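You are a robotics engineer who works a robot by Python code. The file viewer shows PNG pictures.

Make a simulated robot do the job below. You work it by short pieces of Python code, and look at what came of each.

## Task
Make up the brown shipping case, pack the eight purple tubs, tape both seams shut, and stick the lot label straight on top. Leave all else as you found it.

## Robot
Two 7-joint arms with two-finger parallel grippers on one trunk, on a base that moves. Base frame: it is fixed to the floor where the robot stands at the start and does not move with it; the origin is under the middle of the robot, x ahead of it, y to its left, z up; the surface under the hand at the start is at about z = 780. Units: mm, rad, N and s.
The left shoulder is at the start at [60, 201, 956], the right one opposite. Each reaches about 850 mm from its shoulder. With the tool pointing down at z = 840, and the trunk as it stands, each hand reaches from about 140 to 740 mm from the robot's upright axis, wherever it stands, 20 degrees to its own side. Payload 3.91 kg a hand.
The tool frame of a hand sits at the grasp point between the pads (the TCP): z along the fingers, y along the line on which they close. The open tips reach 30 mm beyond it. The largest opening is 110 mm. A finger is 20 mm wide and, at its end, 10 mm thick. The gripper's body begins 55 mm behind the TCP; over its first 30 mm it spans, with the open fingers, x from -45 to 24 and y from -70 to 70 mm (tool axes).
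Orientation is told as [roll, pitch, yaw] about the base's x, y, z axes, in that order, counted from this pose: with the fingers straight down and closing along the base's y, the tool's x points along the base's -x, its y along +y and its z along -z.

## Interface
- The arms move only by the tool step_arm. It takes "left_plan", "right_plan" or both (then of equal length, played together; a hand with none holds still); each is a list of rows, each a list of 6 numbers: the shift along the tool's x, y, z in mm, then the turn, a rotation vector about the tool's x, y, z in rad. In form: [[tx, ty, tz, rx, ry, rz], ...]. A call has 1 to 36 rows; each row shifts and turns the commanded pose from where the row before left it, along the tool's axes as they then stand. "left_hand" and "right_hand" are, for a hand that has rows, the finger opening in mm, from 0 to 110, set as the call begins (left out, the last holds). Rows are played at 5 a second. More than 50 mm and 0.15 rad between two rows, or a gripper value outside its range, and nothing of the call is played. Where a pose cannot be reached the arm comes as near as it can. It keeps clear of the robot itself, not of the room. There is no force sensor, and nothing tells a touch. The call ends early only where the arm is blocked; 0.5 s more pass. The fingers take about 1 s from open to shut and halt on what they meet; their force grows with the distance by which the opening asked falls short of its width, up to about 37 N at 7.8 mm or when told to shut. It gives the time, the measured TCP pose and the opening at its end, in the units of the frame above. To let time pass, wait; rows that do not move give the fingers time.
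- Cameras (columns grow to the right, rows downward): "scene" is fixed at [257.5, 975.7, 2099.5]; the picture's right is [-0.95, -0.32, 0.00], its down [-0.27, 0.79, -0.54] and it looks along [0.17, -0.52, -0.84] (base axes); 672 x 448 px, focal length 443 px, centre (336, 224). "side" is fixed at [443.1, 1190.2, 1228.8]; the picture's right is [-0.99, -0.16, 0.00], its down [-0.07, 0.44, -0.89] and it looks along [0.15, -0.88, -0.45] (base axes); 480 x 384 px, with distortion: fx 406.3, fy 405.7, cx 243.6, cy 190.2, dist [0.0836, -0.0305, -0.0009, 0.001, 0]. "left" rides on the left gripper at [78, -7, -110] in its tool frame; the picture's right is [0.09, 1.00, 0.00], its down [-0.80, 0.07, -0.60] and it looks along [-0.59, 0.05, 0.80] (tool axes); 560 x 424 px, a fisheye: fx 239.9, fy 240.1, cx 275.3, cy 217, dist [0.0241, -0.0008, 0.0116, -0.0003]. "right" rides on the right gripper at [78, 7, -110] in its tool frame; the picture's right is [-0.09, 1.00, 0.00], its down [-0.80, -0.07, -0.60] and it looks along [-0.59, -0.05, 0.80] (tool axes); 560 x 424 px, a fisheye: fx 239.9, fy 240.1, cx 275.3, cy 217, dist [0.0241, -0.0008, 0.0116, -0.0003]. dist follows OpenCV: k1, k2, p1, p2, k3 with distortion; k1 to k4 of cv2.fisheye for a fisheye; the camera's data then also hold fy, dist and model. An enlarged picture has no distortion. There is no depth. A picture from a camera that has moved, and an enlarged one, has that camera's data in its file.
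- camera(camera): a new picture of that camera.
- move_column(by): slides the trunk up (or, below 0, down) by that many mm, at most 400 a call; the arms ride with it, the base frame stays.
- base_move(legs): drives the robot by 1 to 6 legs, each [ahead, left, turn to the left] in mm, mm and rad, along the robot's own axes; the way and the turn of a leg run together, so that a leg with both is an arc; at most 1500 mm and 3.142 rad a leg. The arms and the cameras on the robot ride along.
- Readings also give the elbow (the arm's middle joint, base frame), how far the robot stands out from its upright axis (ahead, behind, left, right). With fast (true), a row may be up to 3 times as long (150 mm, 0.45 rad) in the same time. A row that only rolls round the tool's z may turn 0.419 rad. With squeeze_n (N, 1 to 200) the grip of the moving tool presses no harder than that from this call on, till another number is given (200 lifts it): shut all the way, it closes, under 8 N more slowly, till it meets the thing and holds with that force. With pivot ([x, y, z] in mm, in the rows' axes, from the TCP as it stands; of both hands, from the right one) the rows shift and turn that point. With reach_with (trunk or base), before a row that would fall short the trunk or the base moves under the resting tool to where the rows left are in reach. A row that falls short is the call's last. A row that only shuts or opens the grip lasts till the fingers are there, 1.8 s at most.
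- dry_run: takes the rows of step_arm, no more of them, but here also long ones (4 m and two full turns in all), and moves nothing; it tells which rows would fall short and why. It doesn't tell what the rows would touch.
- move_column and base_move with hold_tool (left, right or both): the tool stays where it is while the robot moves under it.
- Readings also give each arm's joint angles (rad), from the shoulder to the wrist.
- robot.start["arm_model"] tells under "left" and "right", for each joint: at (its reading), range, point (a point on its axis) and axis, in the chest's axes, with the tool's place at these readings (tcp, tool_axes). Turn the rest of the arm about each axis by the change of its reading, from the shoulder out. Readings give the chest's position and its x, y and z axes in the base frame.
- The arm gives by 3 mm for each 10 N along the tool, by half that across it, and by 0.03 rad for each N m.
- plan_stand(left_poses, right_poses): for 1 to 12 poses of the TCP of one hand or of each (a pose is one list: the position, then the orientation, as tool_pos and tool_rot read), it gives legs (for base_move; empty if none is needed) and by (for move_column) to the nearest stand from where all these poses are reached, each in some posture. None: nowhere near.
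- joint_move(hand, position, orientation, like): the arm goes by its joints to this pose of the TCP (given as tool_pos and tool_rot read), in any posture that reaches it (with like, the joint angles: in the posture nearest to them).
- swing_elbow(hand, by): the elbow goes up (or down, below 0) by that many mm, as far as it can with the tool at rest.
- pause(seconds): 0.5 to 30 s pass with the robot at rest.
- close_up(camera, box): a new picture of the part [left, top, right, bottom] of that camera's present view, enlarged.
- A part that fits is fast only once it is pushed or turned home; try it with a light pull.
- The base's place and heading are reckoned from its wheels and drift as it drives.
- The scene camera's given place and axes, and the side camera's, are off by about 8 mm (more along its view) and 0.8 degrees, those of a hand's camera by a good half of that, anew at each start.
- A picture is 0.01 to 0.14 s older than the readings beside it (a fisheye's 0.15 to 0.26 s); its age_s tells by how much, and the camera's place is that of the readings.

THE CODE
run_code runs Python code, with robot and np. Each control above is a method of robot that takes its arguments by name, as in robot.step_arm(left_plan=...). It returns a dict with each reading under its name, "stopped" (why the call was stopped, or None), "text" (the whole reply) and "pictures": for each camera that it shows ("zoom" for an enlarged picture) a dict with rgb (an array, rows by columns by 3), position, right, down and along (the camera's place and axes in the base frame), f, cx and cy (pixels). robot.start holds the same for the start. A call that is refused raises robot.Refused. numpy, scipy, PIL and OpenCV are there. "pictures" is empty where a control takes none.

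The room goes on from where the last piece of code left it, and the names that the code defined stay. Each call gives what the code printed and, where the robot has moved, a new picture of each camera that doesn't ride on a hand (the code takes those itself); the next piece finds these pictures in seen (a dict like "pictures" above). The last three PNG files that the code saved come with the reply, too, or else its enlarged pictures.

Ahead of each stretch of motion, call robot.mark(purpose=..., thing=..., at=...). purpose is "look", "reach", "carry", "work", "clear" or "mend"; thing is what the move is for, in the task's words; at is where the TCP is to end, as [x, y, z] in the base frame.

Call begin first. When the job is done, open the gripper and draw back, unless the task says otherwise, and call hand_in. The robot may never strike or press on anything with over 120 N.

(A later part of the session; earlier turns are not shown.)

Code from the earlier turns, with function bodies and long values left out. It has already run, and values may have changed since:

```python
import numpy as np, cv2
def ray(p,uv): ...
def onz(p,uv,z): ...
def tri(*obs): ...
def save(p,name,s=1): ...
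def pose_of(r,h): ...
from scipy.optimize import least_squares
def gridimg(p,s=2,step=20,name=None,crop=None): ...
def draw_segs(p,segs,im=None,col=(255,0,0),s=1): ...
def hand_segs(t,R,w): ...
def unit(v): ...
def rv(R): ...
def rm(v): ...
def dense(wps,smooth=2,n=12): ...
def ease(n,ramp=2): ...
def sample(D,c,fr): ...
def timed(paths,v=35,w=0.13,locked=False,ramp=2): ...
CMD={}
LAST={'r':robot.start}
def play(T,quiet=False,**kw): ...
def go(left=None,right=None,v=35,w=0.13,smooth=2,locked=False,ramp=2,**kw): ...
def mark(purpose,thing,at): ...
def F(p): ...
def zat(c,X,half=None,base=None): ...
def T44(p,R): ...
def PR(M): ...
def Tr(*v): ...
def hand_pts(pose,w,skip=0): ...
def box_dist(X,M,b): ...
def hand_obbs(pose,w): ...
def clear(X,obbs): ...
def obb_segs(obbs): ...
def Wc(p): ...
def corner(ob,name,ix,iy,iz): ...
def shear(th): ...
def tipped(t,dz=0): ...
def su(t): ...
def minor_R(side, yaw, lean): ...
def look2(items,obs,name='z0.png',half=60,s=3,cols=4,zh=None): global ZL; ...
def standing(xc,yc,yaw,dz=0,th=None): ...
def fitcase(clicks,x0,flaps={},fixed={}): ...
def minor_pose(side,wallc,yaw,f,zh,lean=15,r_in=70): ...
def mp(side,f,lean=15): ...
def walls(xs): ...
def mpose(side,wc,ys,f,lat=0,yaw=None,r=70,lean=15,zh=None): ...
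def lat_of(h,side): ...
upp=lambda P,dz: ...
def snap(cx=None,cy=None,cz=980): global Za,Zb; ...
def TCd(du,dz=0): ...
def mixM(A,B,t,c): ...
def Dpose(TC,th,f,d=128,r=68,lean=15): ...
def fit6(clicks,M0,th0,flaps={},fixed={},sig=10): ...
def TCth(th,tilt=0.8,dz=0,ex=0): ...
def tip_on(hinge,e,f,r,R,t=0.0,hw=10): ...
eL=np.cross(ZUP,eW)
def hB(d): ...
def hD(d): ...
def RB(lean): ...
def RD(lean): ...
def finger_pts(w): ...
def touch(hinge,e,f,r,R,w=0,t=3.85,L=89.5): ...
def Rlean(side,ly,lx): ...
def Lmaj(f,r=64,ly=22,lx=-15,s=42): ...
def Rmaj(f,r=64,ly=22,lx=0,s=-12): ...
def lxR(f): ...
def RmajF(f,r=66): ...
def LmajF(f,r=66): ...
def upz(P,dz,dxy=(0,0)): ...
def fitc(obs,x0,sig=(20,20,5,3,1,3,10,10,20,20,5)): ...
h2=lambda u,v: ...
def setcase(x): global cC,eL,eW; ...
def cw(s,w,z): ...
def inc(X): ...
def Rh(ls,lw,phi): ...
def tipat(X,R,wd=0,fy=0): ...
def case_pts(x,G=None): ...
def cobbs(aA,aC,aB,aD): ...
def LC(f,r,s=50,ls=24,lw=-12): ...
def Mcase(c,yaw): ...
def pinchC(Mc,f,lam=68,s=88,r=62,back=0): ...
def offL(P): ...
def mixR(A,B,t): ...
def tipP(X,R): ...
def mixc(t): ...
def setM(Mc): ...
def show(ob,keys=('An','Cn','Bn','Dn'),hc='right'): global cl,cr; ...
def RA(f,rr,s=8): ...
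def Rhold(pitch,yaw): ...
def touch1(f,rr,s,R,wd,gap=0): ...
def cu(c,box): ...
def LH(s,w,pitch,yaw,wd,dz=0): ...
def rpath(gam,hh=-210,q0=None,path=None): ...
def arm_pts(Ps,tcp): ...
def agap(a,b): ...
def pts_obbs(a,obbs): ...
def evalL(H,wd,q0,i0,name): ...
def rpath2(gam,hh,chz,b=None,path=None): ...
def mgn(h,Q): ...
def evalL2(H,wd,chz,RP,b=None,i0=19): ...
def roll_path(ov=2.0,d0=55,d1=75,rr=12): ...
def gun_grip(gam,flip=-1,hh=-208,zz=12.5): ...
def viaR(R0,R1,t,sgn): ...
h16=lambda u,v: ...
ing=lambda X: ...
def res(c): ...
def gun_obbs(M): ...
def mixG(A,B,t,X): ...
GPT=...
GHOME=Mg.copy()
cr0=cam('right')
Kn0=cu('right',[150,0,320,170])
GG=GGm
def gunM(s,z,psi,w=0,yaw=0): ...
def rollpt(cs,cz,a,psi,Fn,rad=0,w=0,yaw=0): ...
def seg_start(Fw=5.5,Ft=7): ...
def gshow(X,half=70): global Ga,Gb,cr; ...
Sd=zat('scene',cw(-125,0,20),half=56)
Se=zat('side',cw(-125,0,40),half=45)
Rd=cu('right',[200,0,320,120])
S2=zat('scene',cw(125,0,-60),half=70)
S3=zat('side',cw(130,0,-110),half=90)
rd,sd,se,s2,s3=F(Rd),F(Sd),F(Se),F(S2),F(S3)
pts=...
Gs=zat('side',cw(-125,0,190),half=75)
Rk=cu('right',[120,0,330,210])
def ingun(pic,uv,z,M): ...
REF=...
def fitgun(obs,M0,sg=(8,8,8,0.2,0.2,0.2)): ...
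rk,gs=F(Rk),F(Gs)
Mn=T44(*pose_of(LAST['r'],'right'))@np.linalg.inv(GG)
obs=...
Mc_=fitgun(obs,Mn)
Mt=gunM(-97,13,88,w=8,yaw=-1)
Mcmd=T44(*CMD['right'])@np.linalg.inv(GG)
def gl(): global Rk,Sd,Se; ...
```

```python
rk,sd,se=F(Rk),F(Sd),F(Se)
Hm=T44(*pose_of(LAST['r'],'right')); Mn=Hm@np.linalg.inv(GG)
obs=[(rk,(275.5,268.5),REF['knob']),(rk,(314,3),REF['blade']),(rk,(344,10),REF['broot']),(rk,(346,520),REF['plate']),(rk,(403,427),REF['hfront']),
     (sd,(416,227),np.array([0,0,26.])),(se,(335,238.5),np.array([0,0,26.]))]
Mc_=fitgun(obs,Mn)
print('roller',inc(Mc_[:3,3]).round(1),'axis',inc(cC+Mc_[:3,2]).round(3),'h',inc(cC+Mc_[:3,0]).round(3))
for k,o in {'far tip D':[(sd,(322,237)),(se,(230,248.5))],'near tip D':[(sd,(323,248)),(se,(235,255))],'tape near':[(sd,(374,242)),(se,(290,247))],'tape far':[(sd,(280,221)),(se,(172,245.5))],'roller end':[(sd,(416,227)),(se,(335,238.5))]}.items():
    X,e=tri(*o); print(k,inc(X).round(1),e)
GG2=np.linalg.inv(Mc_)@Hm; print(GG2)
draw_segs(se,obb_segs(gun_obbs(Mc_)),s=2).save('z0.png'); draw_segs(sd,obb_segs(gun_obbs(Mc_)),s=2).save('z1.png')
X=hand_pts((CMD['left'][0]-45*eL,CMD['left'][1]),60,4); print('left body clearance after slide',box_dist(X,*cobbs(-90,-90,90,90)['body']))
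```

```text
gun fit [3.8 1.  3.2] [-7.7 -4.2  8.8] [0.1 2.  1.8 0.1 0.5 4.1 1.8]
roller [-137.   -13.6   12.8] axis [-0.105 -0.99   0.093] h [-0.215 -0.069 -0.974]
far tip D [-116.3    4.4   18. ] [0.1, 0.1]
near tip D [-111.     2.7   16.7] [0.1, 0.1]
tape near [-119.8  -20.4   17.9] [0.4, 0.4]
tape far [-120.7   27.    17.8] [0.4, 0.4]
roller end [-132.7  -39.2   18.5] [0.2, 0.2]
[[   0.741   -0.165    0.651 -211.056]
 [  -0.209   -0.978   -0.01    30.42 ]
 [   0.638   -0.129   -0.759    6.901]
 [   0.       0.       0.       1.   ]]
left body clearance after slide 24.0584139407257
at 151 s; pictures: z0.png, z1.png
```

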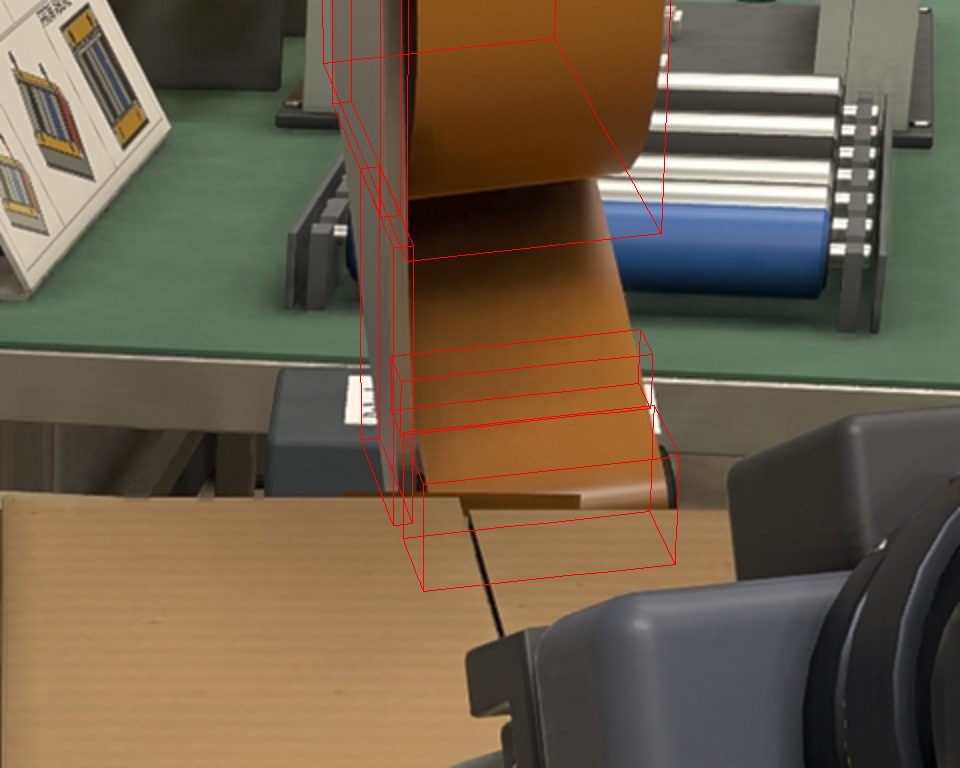

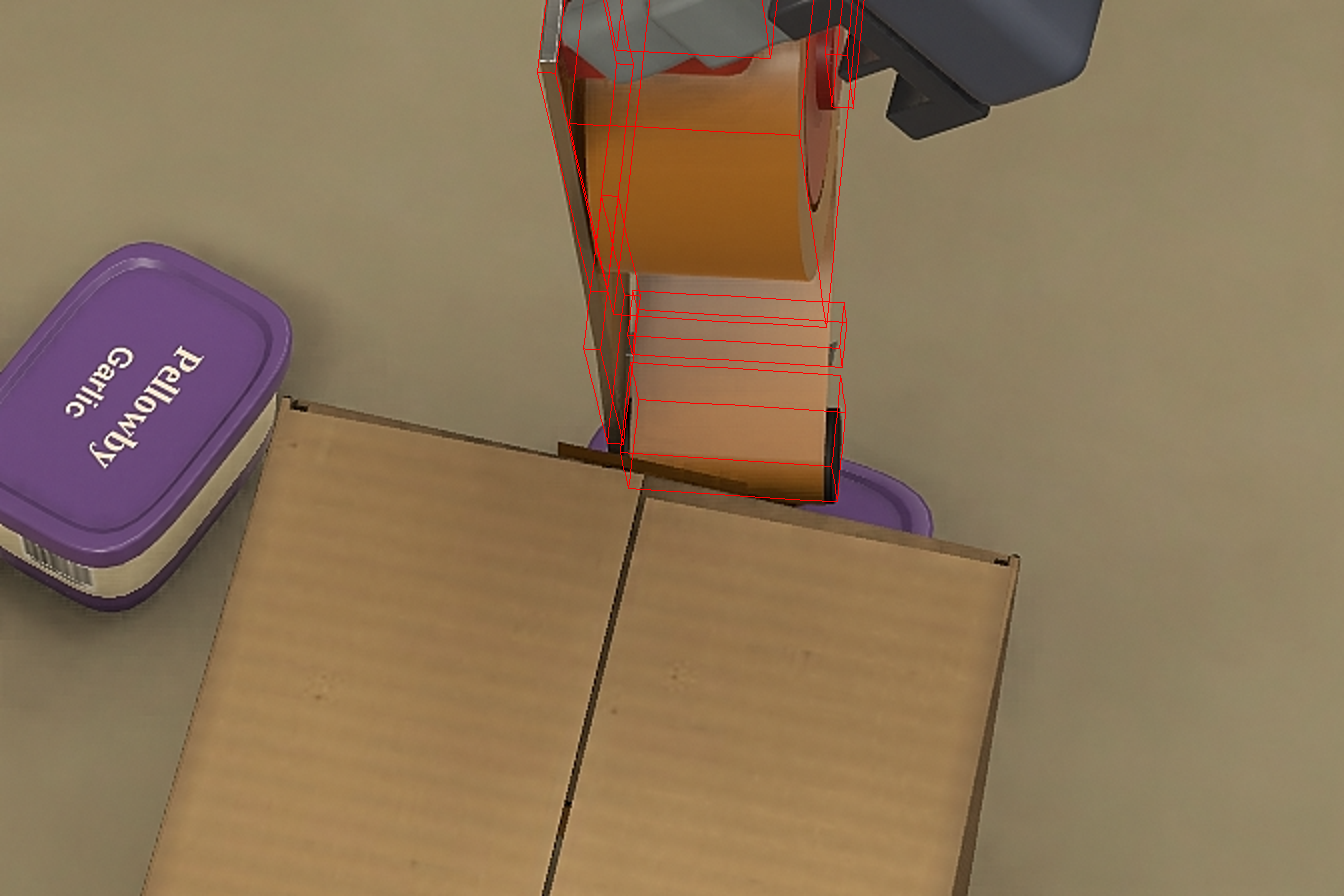

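```python
Mc_[:3,3]=cw(-132.7,-39.2,18.5)-26*Mc_[:3,2]; GG0=GG.copy(); GG=np.linalg.inv(Mc_)@Hm
Mcmd=T44(*CMD['right'])@np.linalg.inv(GG); print(inc(Mcmd[:3,3]))
Mt=gunM(-148,5,84,w=2.5,yaw=-1)
wr=[PR(mixG(Mcmd,Mt,t,Mcmd[:3,3]*(1-t)+Mt[:3,3]*t)@GG) for t in(0.33,0.66,1)]
pl,Rl=CMD['left']
mark('mend','right the case under the left hand',pl-46*eL)
T=timed({'right':dense([CMD['right']]+wr,0),'left':dense([CMD['left'],(pl-46*eL+[0,0,0.3],Rl)],0)},9,0.05,ramp=1)
r=play(T); H1=CMD['left']
gl(); S3=zat('side',cw(130,0,-110),half=90); save(S3,'z0.png')
```

```text
[-124.22   -12.894   15.951]
left pos [ 420.5  487.3 1020.4] err [ 0.9 -3.8  3.5] rot err [-0.011 -0.006 -0.002] w 59.7 q [ 0.51  1.08  0.88  1.87 -0.6  -0.01 -0.77] elbow [ 222.  917. 1232.]
right pos [ 446.   252.5 1212.3] err [ 0.8 -1.1  0.4] rot err [-0.022  0.004  0.004] w 24.6 q [ 0.    0.13  0.05  1.83 -0.77  0.4   0.54] elbow [  -2.  208. 1452.]
t 153.0 base [-98.5, 525.2, -0.007] chest [-100.4, 523.4, 1136.8]
at 153 s; pictures: scene, side, z1.png, z2.png, z0.png
```

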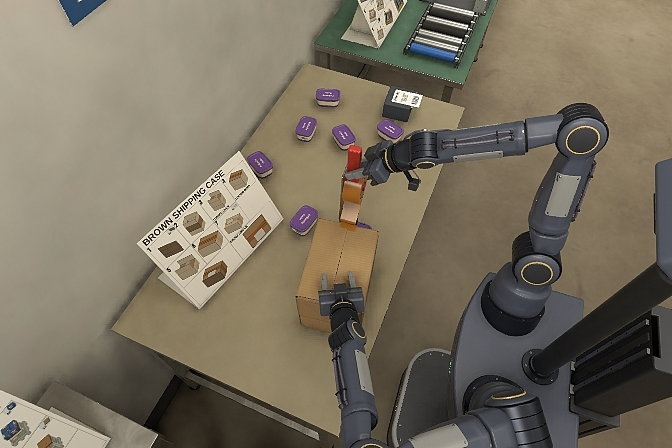

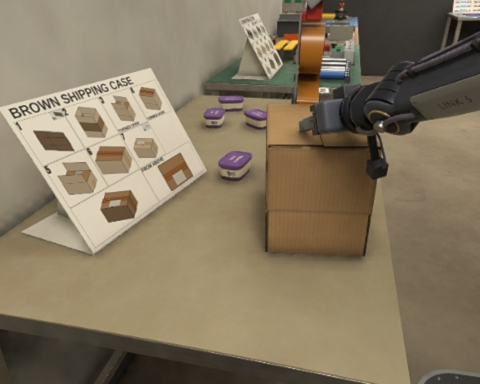

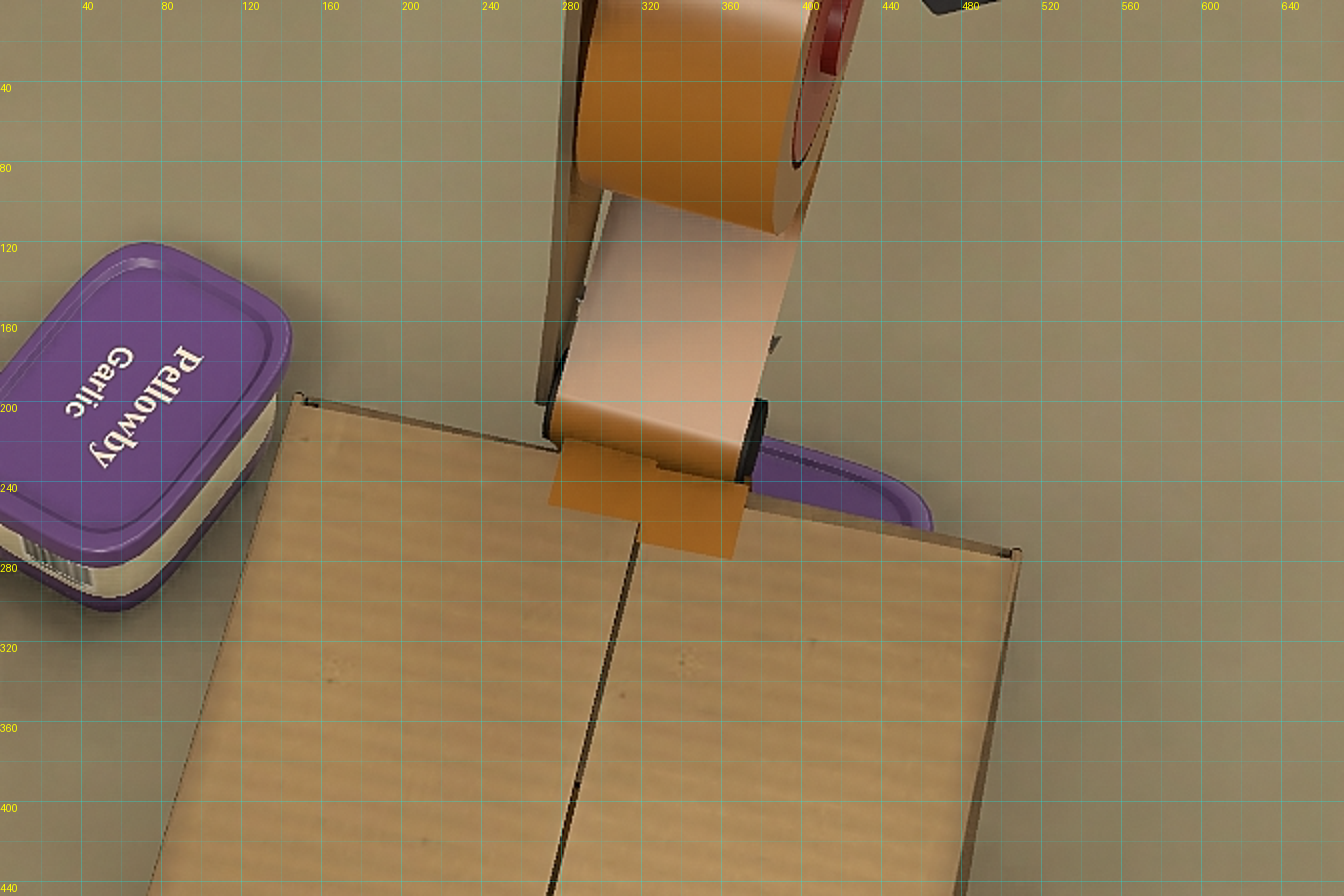

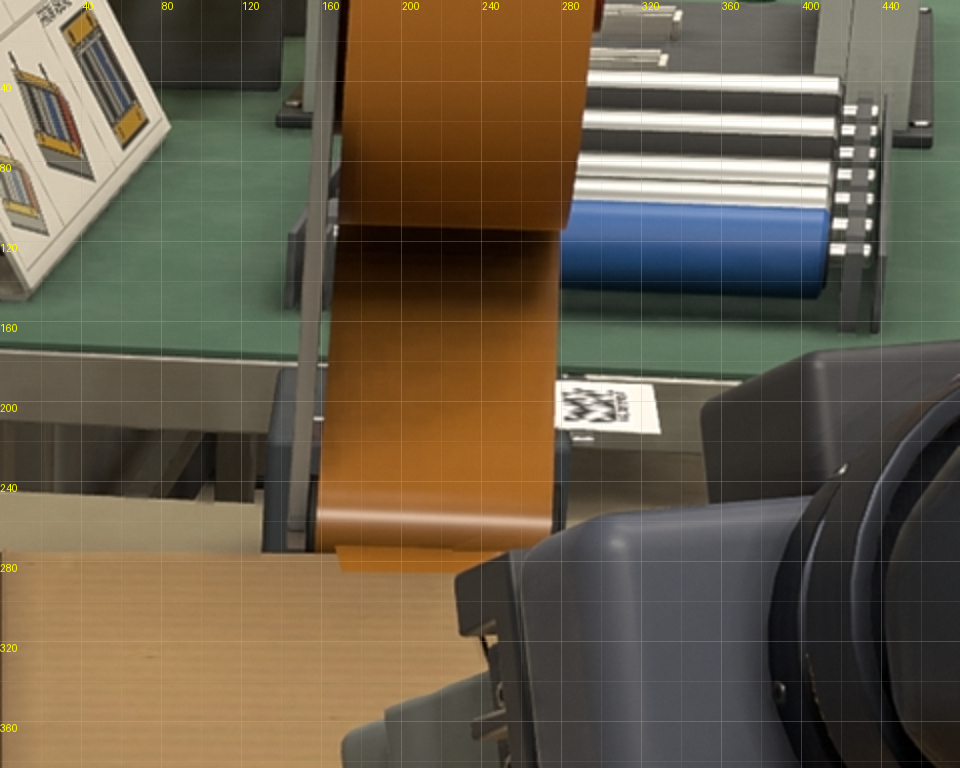

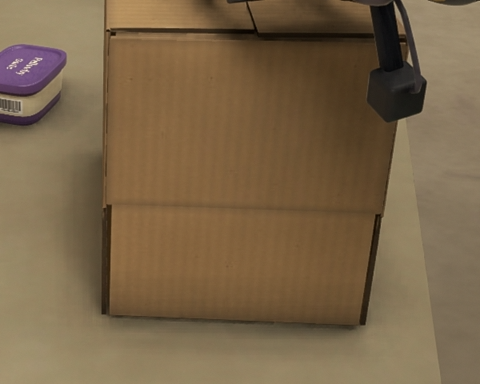

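```python
gridimg(Rk,2,20,'z0.png')
rk,sd,se=F(Rk),F(Sd),F(Se)
for k,o in {'roller near end':[(sd,(376.5,220)),(se,(281,252))],'A hinge D':[(sd,(149,197)),(se,(2,277))],'tape far corner':[(sd,(274,251)),(se,(171,286))]}.items():
    X,e=tri(*o); print(k,inc(X).round(1),e)
print([inc(onz(sd,uv,cC[2]+3.85)).round(1) for uv in((319,272),(275,447),(366,279),(510,276))])
Gs=zat('side',cw(-125,0,190),half=75); gridimg(Gs,2,20,'z1.png'); Gt=zat('scene',cw(-140,0,150),half=70); gridimg(Gt,2,20,'z2.png')
```

```text
roller near end [-136.6  -18.6   11.7] [0.1, 0.1]
A hinge D [-129.1   95.9    1.9] [0.2, 0.2]
tape far corner [-111.8   27.4    3.6] [0.0, 0.0]
[array([-105.1,    3. ,    3.8]), array([-5.3,  1.5,  3.8]), array([-106.6,  -20.3,    3.8]), array([-125.3,  -88.5,    3.8])]
at 153 s; pictures: z0.png, z1.png, z2.png
```

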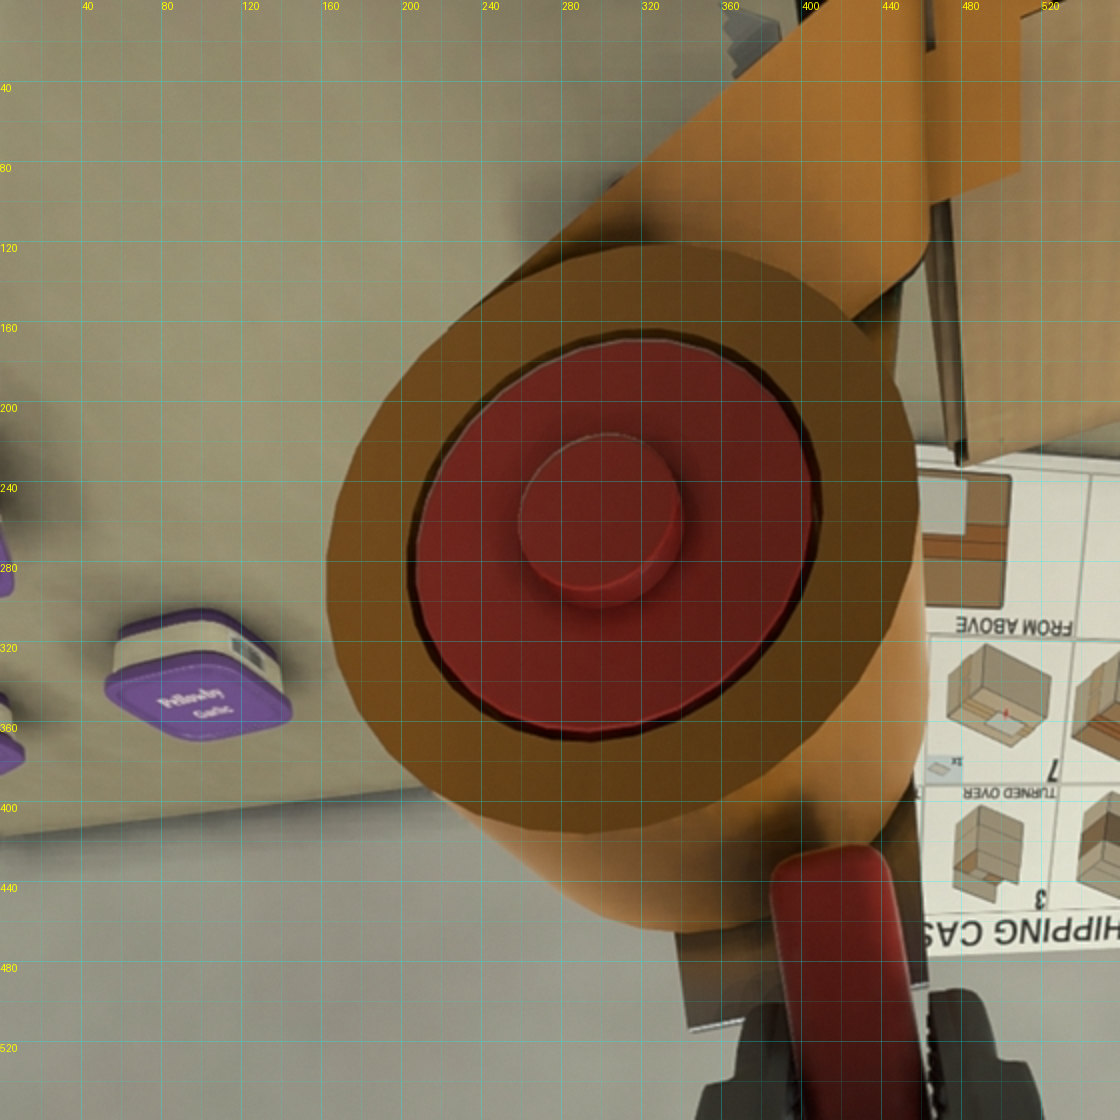

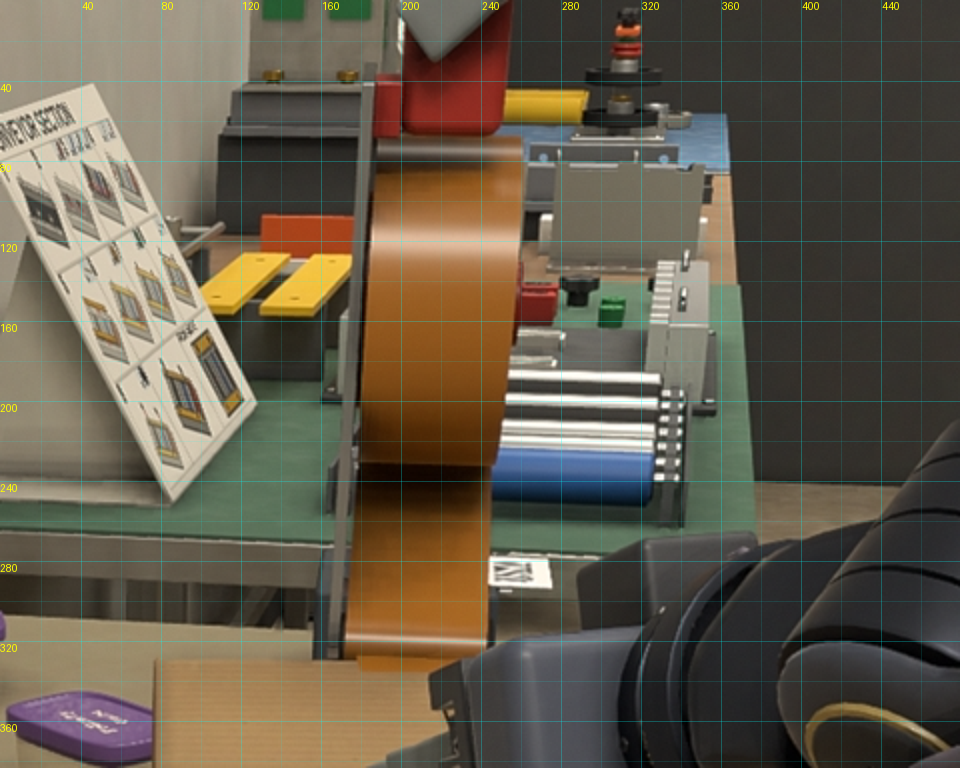

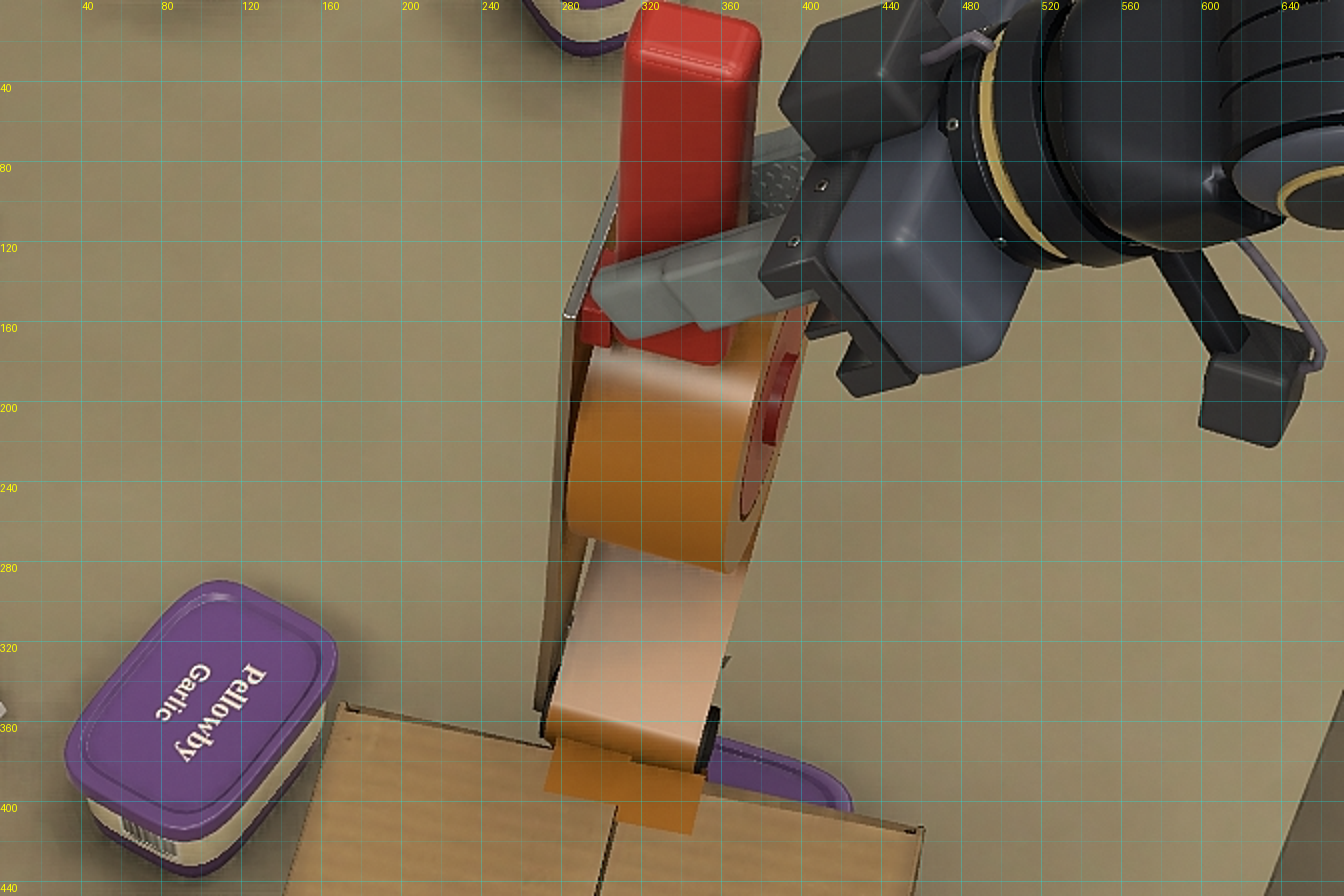

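```python
gs,gt=F(Gs),F(Gt); Hm=T44(*pose_of(LAST['r'],'right'))
obs=[(sd,(376.5,220),np.array([0,0,26.])),(se,(281,252),np.array([0,0,26.])),(gt,(389.5,199),GPT['knob']),(gs,(261,150),GPT['knob']),(gt,(347,21),np.array([-293,32.5,1.])),
     (sd,(388,171),GPT['blade']),(sd,(276,197),np.array([0,0,-26.]))]
Mc_=fitgun(obs,Hm@np.linalg.inv(GG0))
c_=cw(3.2,1.5,0); setM(Mcase([c_[0],c_[1],994.0],4.1))
print('roller',inc(Mc_[:3,3]).round(1),'axis',inc(cC+Mc_[:3,2]).round(3),'h',inc(cC+Mc_[:3,0]).round(3))
print({k:ingun(Rk,uv,z,Mc_).round(1) for k,uv,z in(('knob',(299,255),28.7),('blade',(361,3),25.5),('broot',(388,13),25.7),('plate',(344,514),-28),('hfront',(411,425),17))})
draw_segs(gs,obb_segs(gun_obbs(Mc_)),s=2).save('z0.png'); draw_segs(gt,obb_segs(gun_obbs(Mc_)),s=2).save('z1.png')
GG=np.linalg.inv(Mc_)@Hm; print(GG)
```

```text
gun fit [ 2.1 -7.6  2.6] [-5.9 -3.4  5.1] [1.6 3.8 1.6 3.5 0.5 1.7 0.7]
roller [-141.5    8.3    7.9] axis [ 0.027 -1.    -0.013] h [-0.062  0.011 -0.998]
{'knob': array([-100.1,   65.6,   28.7]), 'blade': array([-10.1,  31.7,  25.5]), 'broot': array([-18.6,  23.1,  25.7]), 'plate': array([-172.2,   82.1,  -28. ]), 'hfront': array([-160.3,   39.4,   17. ])}
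[[   0.742   -0.1      0.663 -208.519]
 [  -0.142   -0.99     0.01    38.778]
 [   0.655   -0.101   -0.749    8.271]
 [   0.       0.       0.       1.   ]]
at 153 s; pictures: z0.png, z1.png
```

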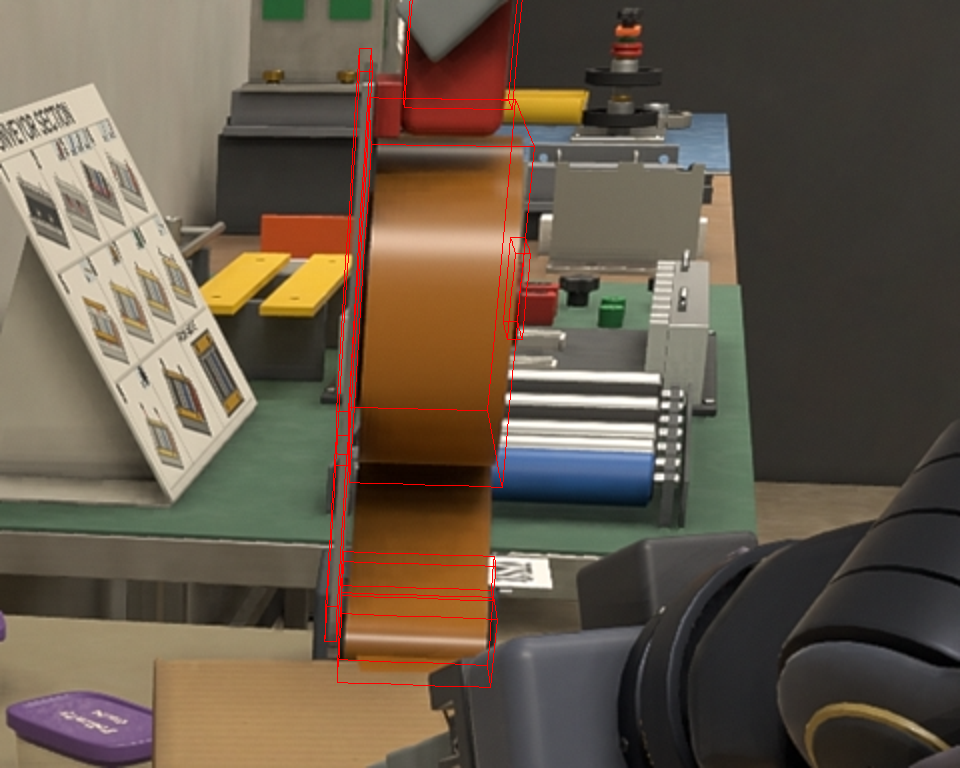

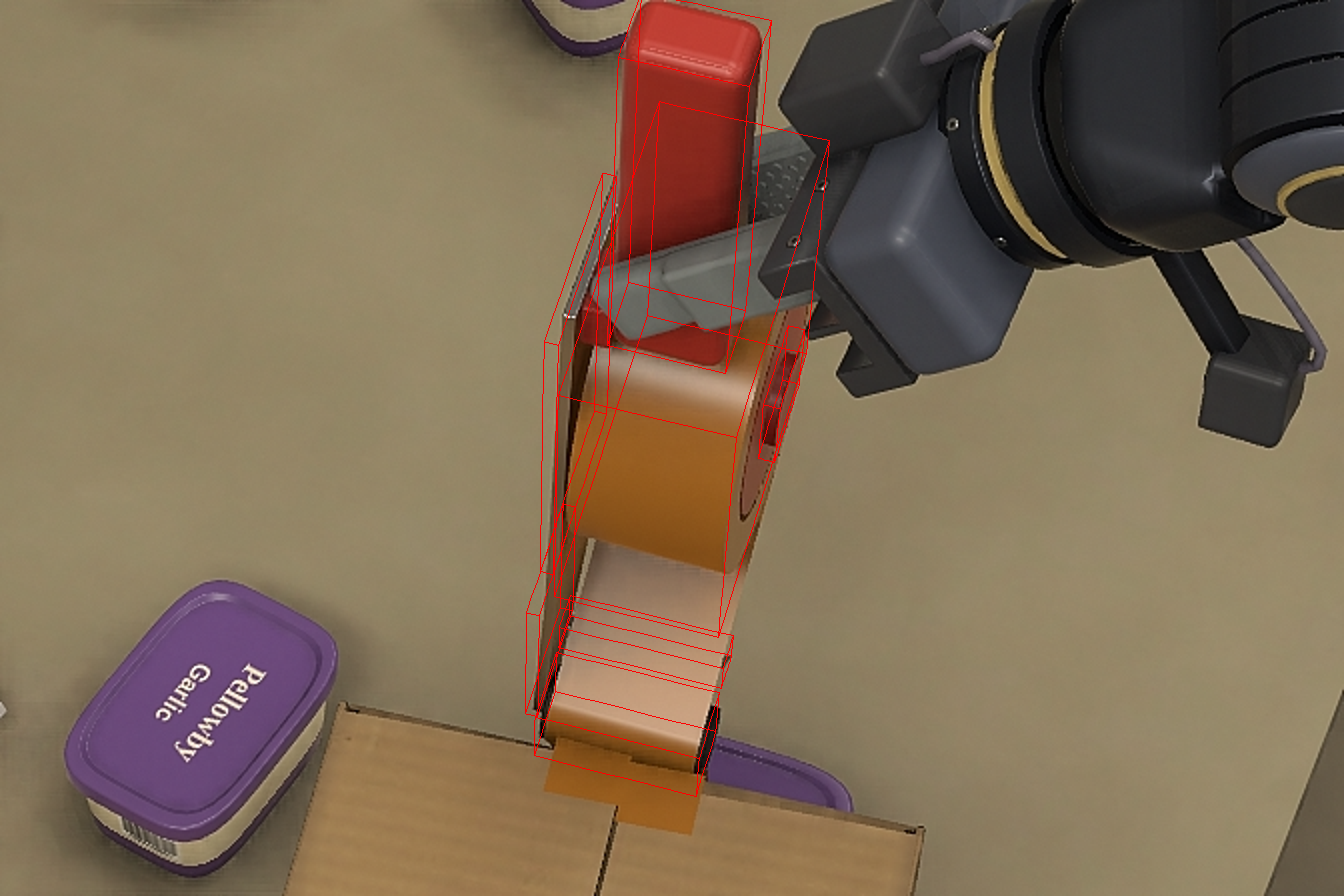

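```python
def handfit(Rk,cl_):
    rk=F(Rk); Hm=T44(*pose_of(LAST['r'],'right'))
    M=fitgun([(rk,uv,REF[k]) for k,uv in cl_.items()],Hm@np.linalg.inv(GG0),sg=(5,0.7,3,0.2,0.2,0.2))
    print('roller',inc(M[:3,3]).round(1),'axis',inc(cC+M[:3,2]).round(3),'psi',round(np.degrees(np.arctan2(-M[2,0],-M[:3,0]@eL)),1)); return M,Hm
Mh,Hm=handfit(Rk,dict(knob=(299,255),blade=(361,3),broot=(388,13),plate=(344,514),hfront=(411,425)))
Mh[:3,3]=cw(-141.5,7,8.8); GG=np.linalg.inv(Mh)@Hm
Mcmd=T44(*CMD['right'])@np.linalg.inv(GG); print(inc(Mcmd[:3,3]))
P=[gunM(-139,8.5,84,w=4),gunM(-136,13,83,w=2.5),gunM(-128,12.3,82,w=1),gunM(-118,10.5,80,w=0.5),gunM(-98,10,77)]
W=[PR(M@GG) for M in P]
def gtimed(Ms,step=8,ramp=1):
    W=[CMD['right']]+[PR(M@GG) for M in Ms]; Dn=dense(W,0,6); Gi=np.linalg.inv(GG)
    cst=np.array([max(np.linalg.norm((T44(*b)@Gi)[:3,3]-(T44(*a)@Gi)[:3,3])/step,np.linalg.norm(b[0]-a[0])/40,np.linalg.norm(rv(a[1].T@b[1]))/0.09,1e-6) for a,b in zip(Dn[:-1],Dn[1:])])
    n=1
    while ease(n,ramp)[1]<cst.sum(): n+=1
    return sample(Dn,cst,ease(n,ramp)[0])
mark('work','tape the bottom seam',W[-1][0])
r=play({'right':gtimed(P,7)})
def gl(s=-100):
    global Rk,Sd,Se
    Rk=cu('right',[120,0,330,210]); gridimg(Rk,2,20,'z0.png'); Sd=zat('scene',cw(s,0,20),half=56); gridimg(Sd,2,20,'z1.png'); Se=zat('side',cw(s,0,40),half=45); gridimg(Se,2,20,'z2.png')
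gl()
```

```text
gun fit [4.7 0.5 3.2] [-3.2 -3.6  5.5] [0.4 0.6 0.2 0.2 1.2]
roller [-150.5    7.     4.9] axis [ 0.074 -0.997 -0.01 ] psi 86.2
[-135.988    7.546    9.026]
left pos [ 420.7  487.7 1020.3] err [ 1.1 -3.4  3.4] rot err [-0.011 -0.006  0.   ] w 59.7 q [ 0.51  1.08  0.88  1.87 -0.6  -0.01 -0.77] elbow [ 223.  916. 1236.]
right pos [ 438.1  333.5 1224.5] err [0.6 4.7 5.6] rot err [-0.007 -0.01   0.003] w 21.7 q [-0.22  0.17  0.09  1.85 -1.14  0.59  0.87] elbow [   9.  222. 1455.]
t 155.1 base [-98.4, 525.2, -0.007] chest [-100.9, 524.2, 1137.0]
at 155 s; pictures: scene, side, z0.png, z1.png, z2.png
```

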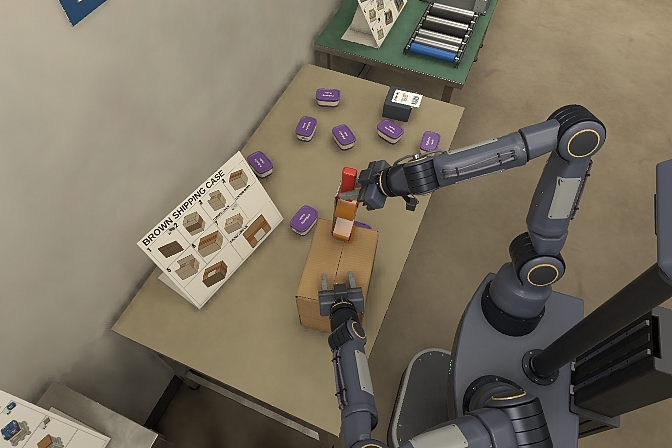

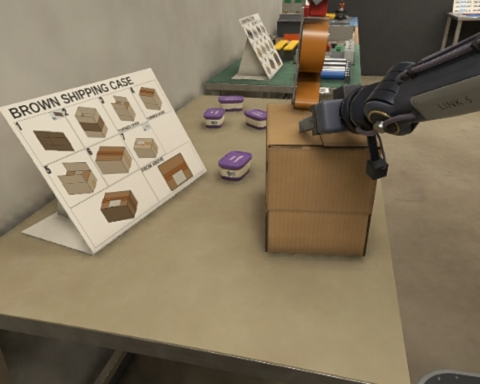

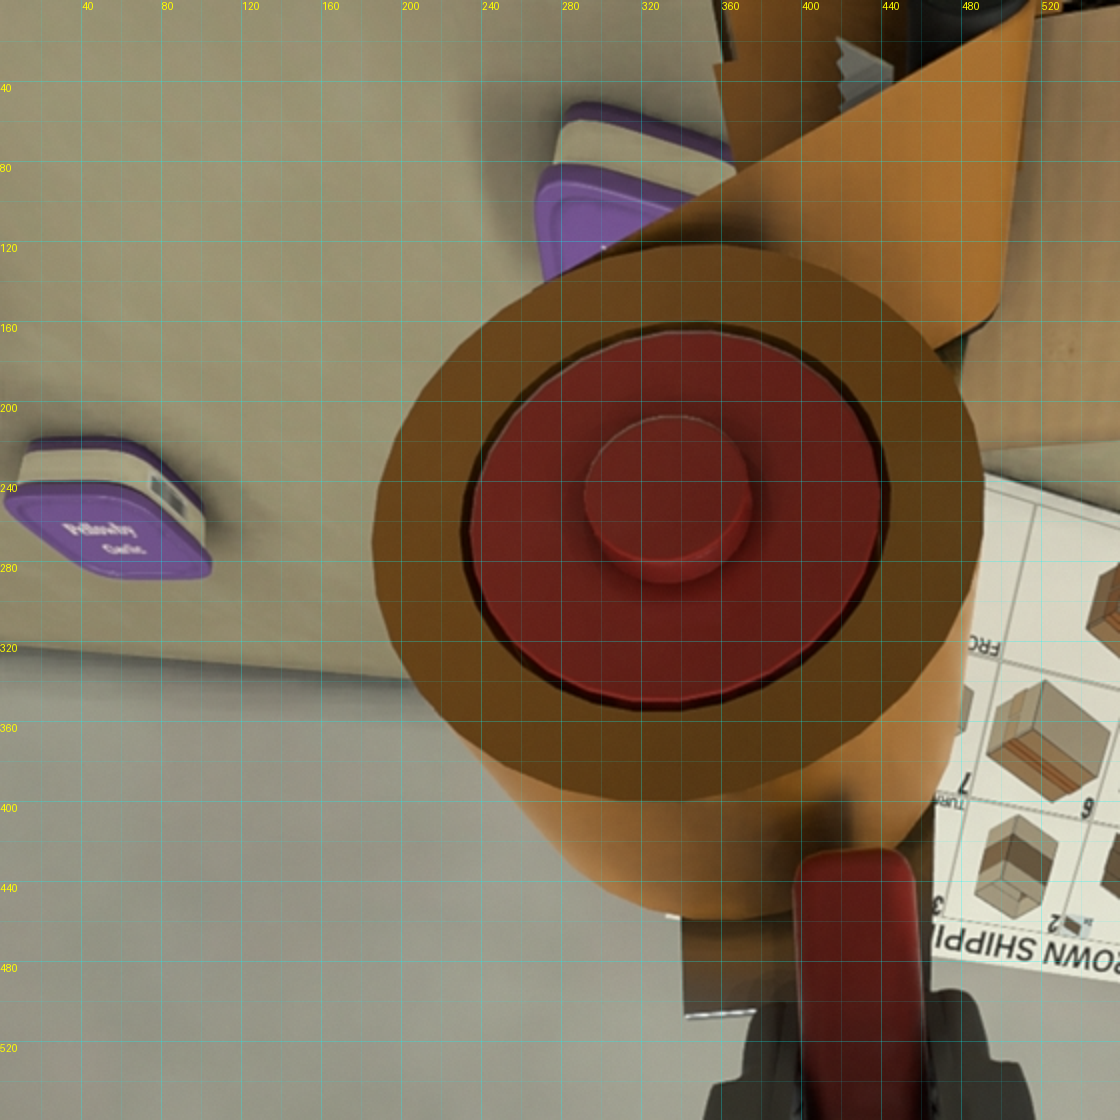

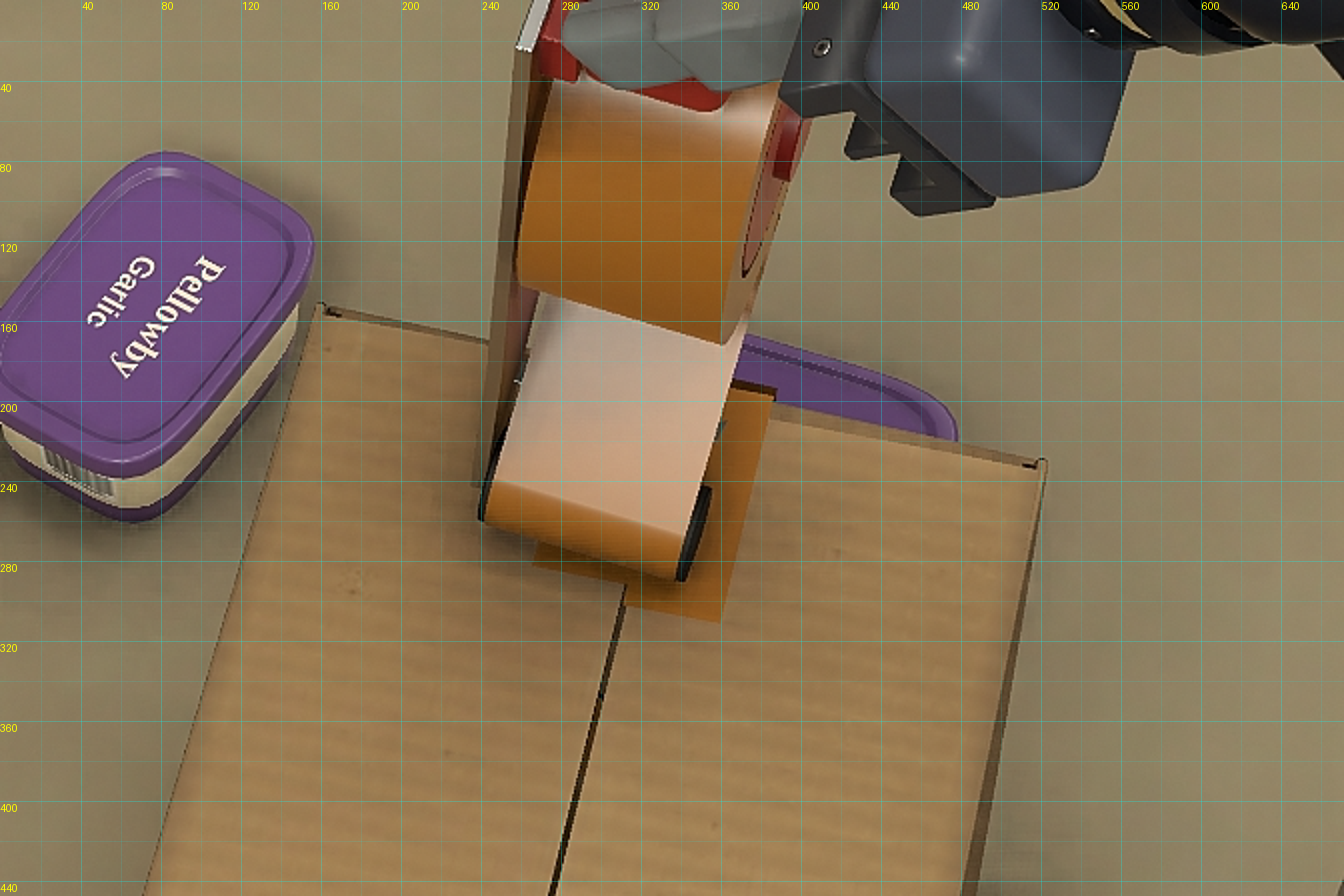

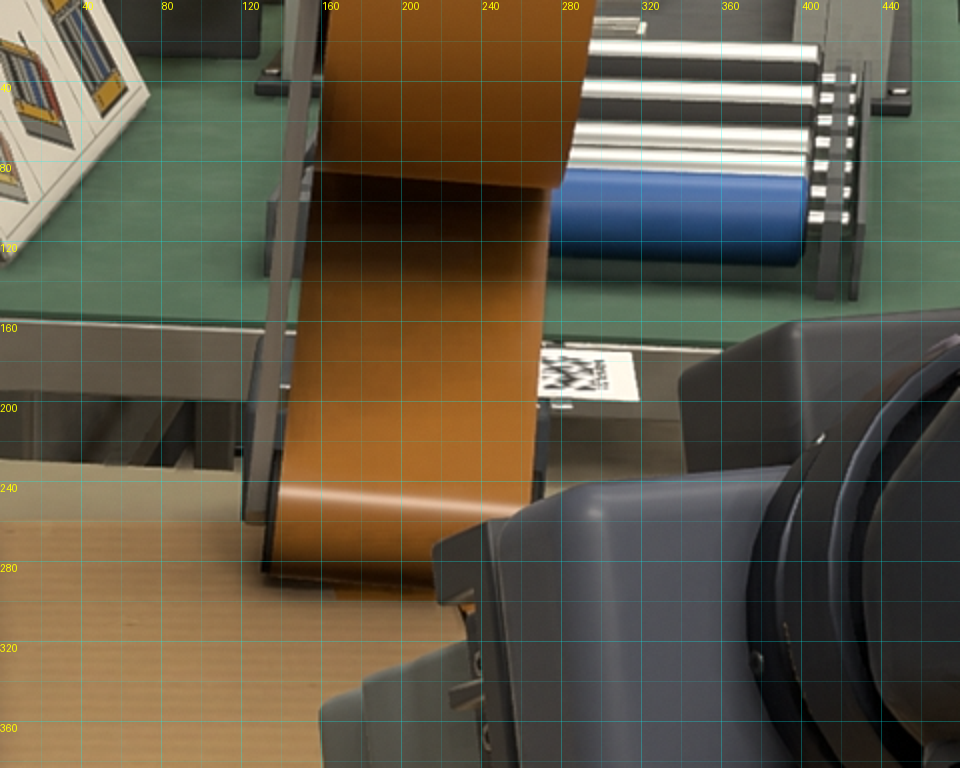

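```python
sd,se=F(Sd),F(Se)
Mh,Hm=handfit(Rk,dict(knob=(333,244),blade=(418,18),broot=(445,33),plate=(342,507),hfront=(426,426)))
zc=cC[2]+3.85+12
a_=onz(sd,(347,267),zc-1); b_=onz(sd,(244,237),zc+1); print(inc(a_),inc(b_),np.linalg.norm(a_-b_),inc((a_+b_)/2))
X,e=tri((sd,(244,237)),(se,(135,256))); print('far end',inc(X),e)
print('tape front',inc(onz(sd,(360,311),cC[2]+4)),inc(onz(sd,(267,282),cC[2]+4)),'seam',inc(onz(sd,(276,447),cC[2]+4)),'hinges',inc(onz(sd,(160,152),cC[2]+1.9)),inc(onz(sd,(522,231),cC[2]+1.9)))
p,R=pose_of(LAST['r'],'right'); Ht=zat('scene',p,half=56); draw_segs(F(Ht),hand_segs(p,R,21.7)[:60],s=2).save('z0.png')
Hs=zat('side',p,half=45); draw_segs(F(Hs),hand_segs(p,R,21.7)[:60],s=2).save('z1.png')
```

```text
gun fit [2.6 2.  3.6] [ 2.7 -1.9  1.6] [1.2 0.9 0.6 1.3 3.2]
roller [-91.   12.4  19.1] axis [ 0.091 -0.994 -0.056] psi 80.6
[-81.533 -10.97   14.85 ] [-84.101  40.755  16.85 ] 51.82654978527997 [-82.817  14.893  15.85 ]
far end [-83.665  40.018  17.337] [0.7, 0.7]
tape front [-65.659 -21.575   4.   ] [-69.961  25.55    4.   ] seam [15.293 -0.842  4.   ] hinges [-130.643   96.334    1.9  ] [-131.161  -87.521    1.9  ]
at 155 s; pictures: z0.png, z1.png
```

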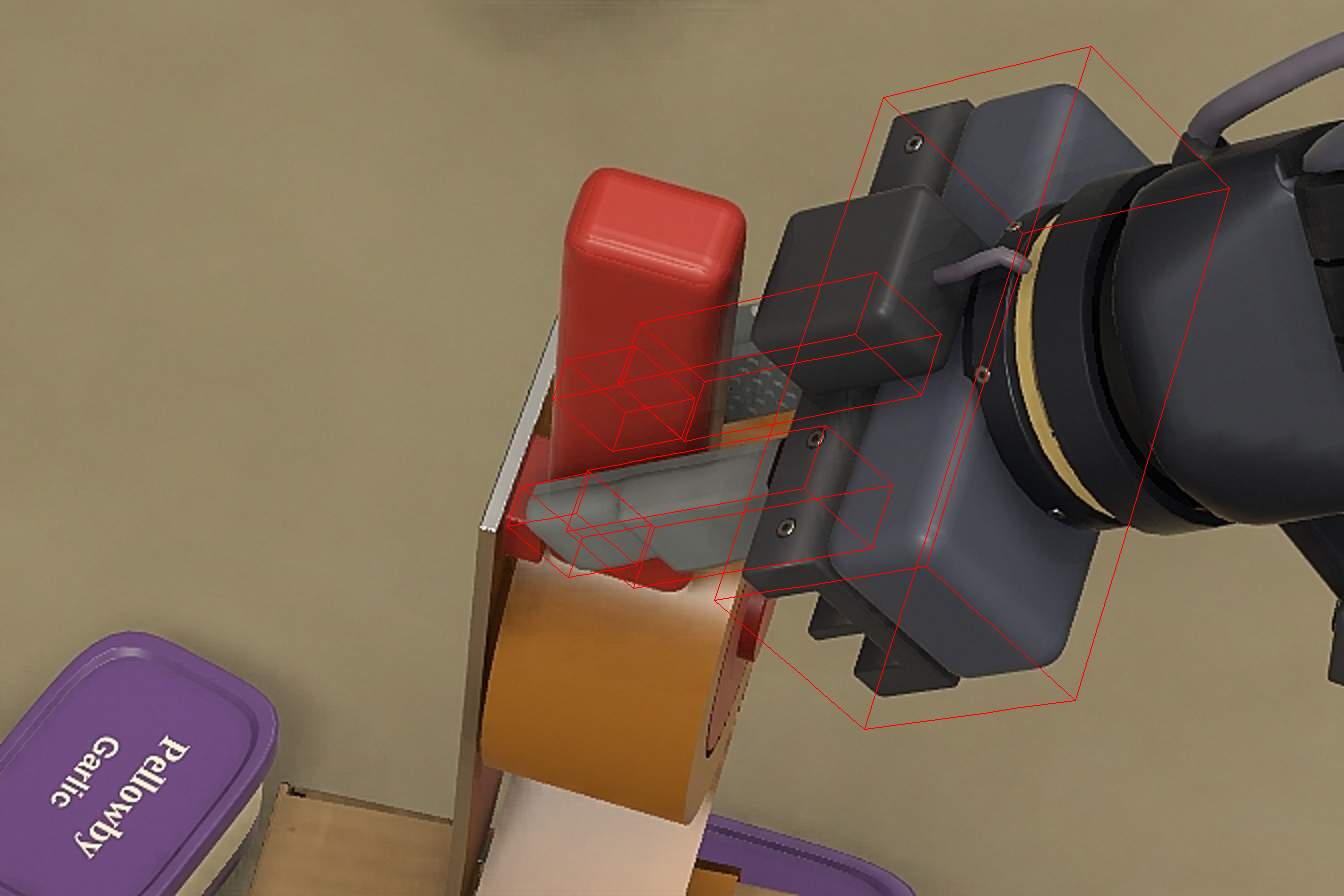

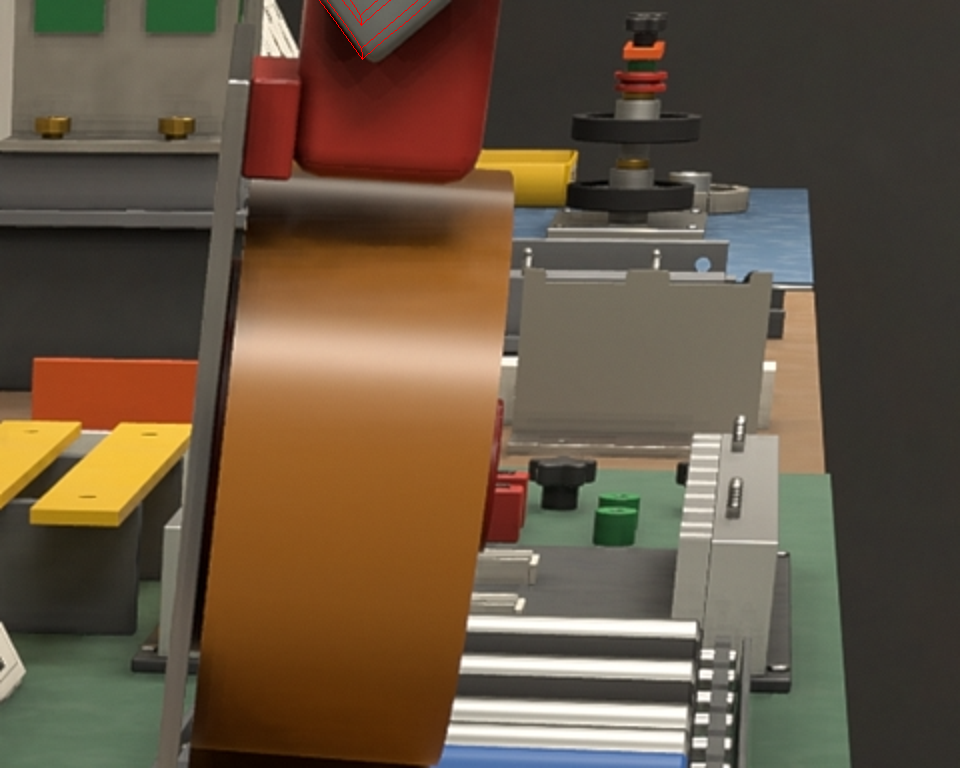

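```python
Xr=cw(-82.8,14.9,16.0)
c_=cw(-1.5,-0.3,0); setM(Mcase([c_[0],c_[1],994.0],2.1))
p,R=pose_of(LAST['r'],'right'); g=-R[:,1]; d=p-Xr; print('g of TCP',d@g)
dp=d-g*(d@g); L_=np.linalg.norm(dp); an=np.arcsin(9/L_); h0=-unit(dp); z0=np.cross(h0,g)
h=h0*np.cos(an)+z0*np.sin(an); Mg=T44(Xr,np.stack([h,g,np.cross(h,g)],1)); GG=np.linalg.inv(Mg)@T44(p,R); print(GG); print('axis',inc(cC+Mg[:3,2]),inc(Xr))
Mcmd=T44(*CMD['right'])@np.linalg.inv(GG); print('cmd roller',inc(Mcmd[:3,3]))
pl,Rl=pose_of(LAST['r'],'left'); print(inc(pl+Rl@[0,35,30]),inc(pl+Rl@[0,-35,30]))
for s_,ps in((-10,66),(0,64),(8,62)):
    M=gunM(s_,12,ps); print(s_,round(clear(hand_pts((pl,Rl),60),gun_obbs(M)+hand_obbs(PR(M@GG),22))))
```

```text
g of TCP 31.35947162142654
[[   0.729   -0.       0.685 -213.006]
 [   0.      -1.       0.      31.359]
 [   0.685   -0.      -0.729    9.   ]
 [   0.       0.       0.       1.   ]]
axis [ 0.011 -0.999 -0.052] [-80.72   18.028  16.   ]
cmd roller [-83.85   15.215  10.272]
[58.817 28.882 14.007] [ 31.565 -35.595  13.92 ]
-10 24
0 14
8 7
at 155 s; pictures: none, as the robot has not moved
```

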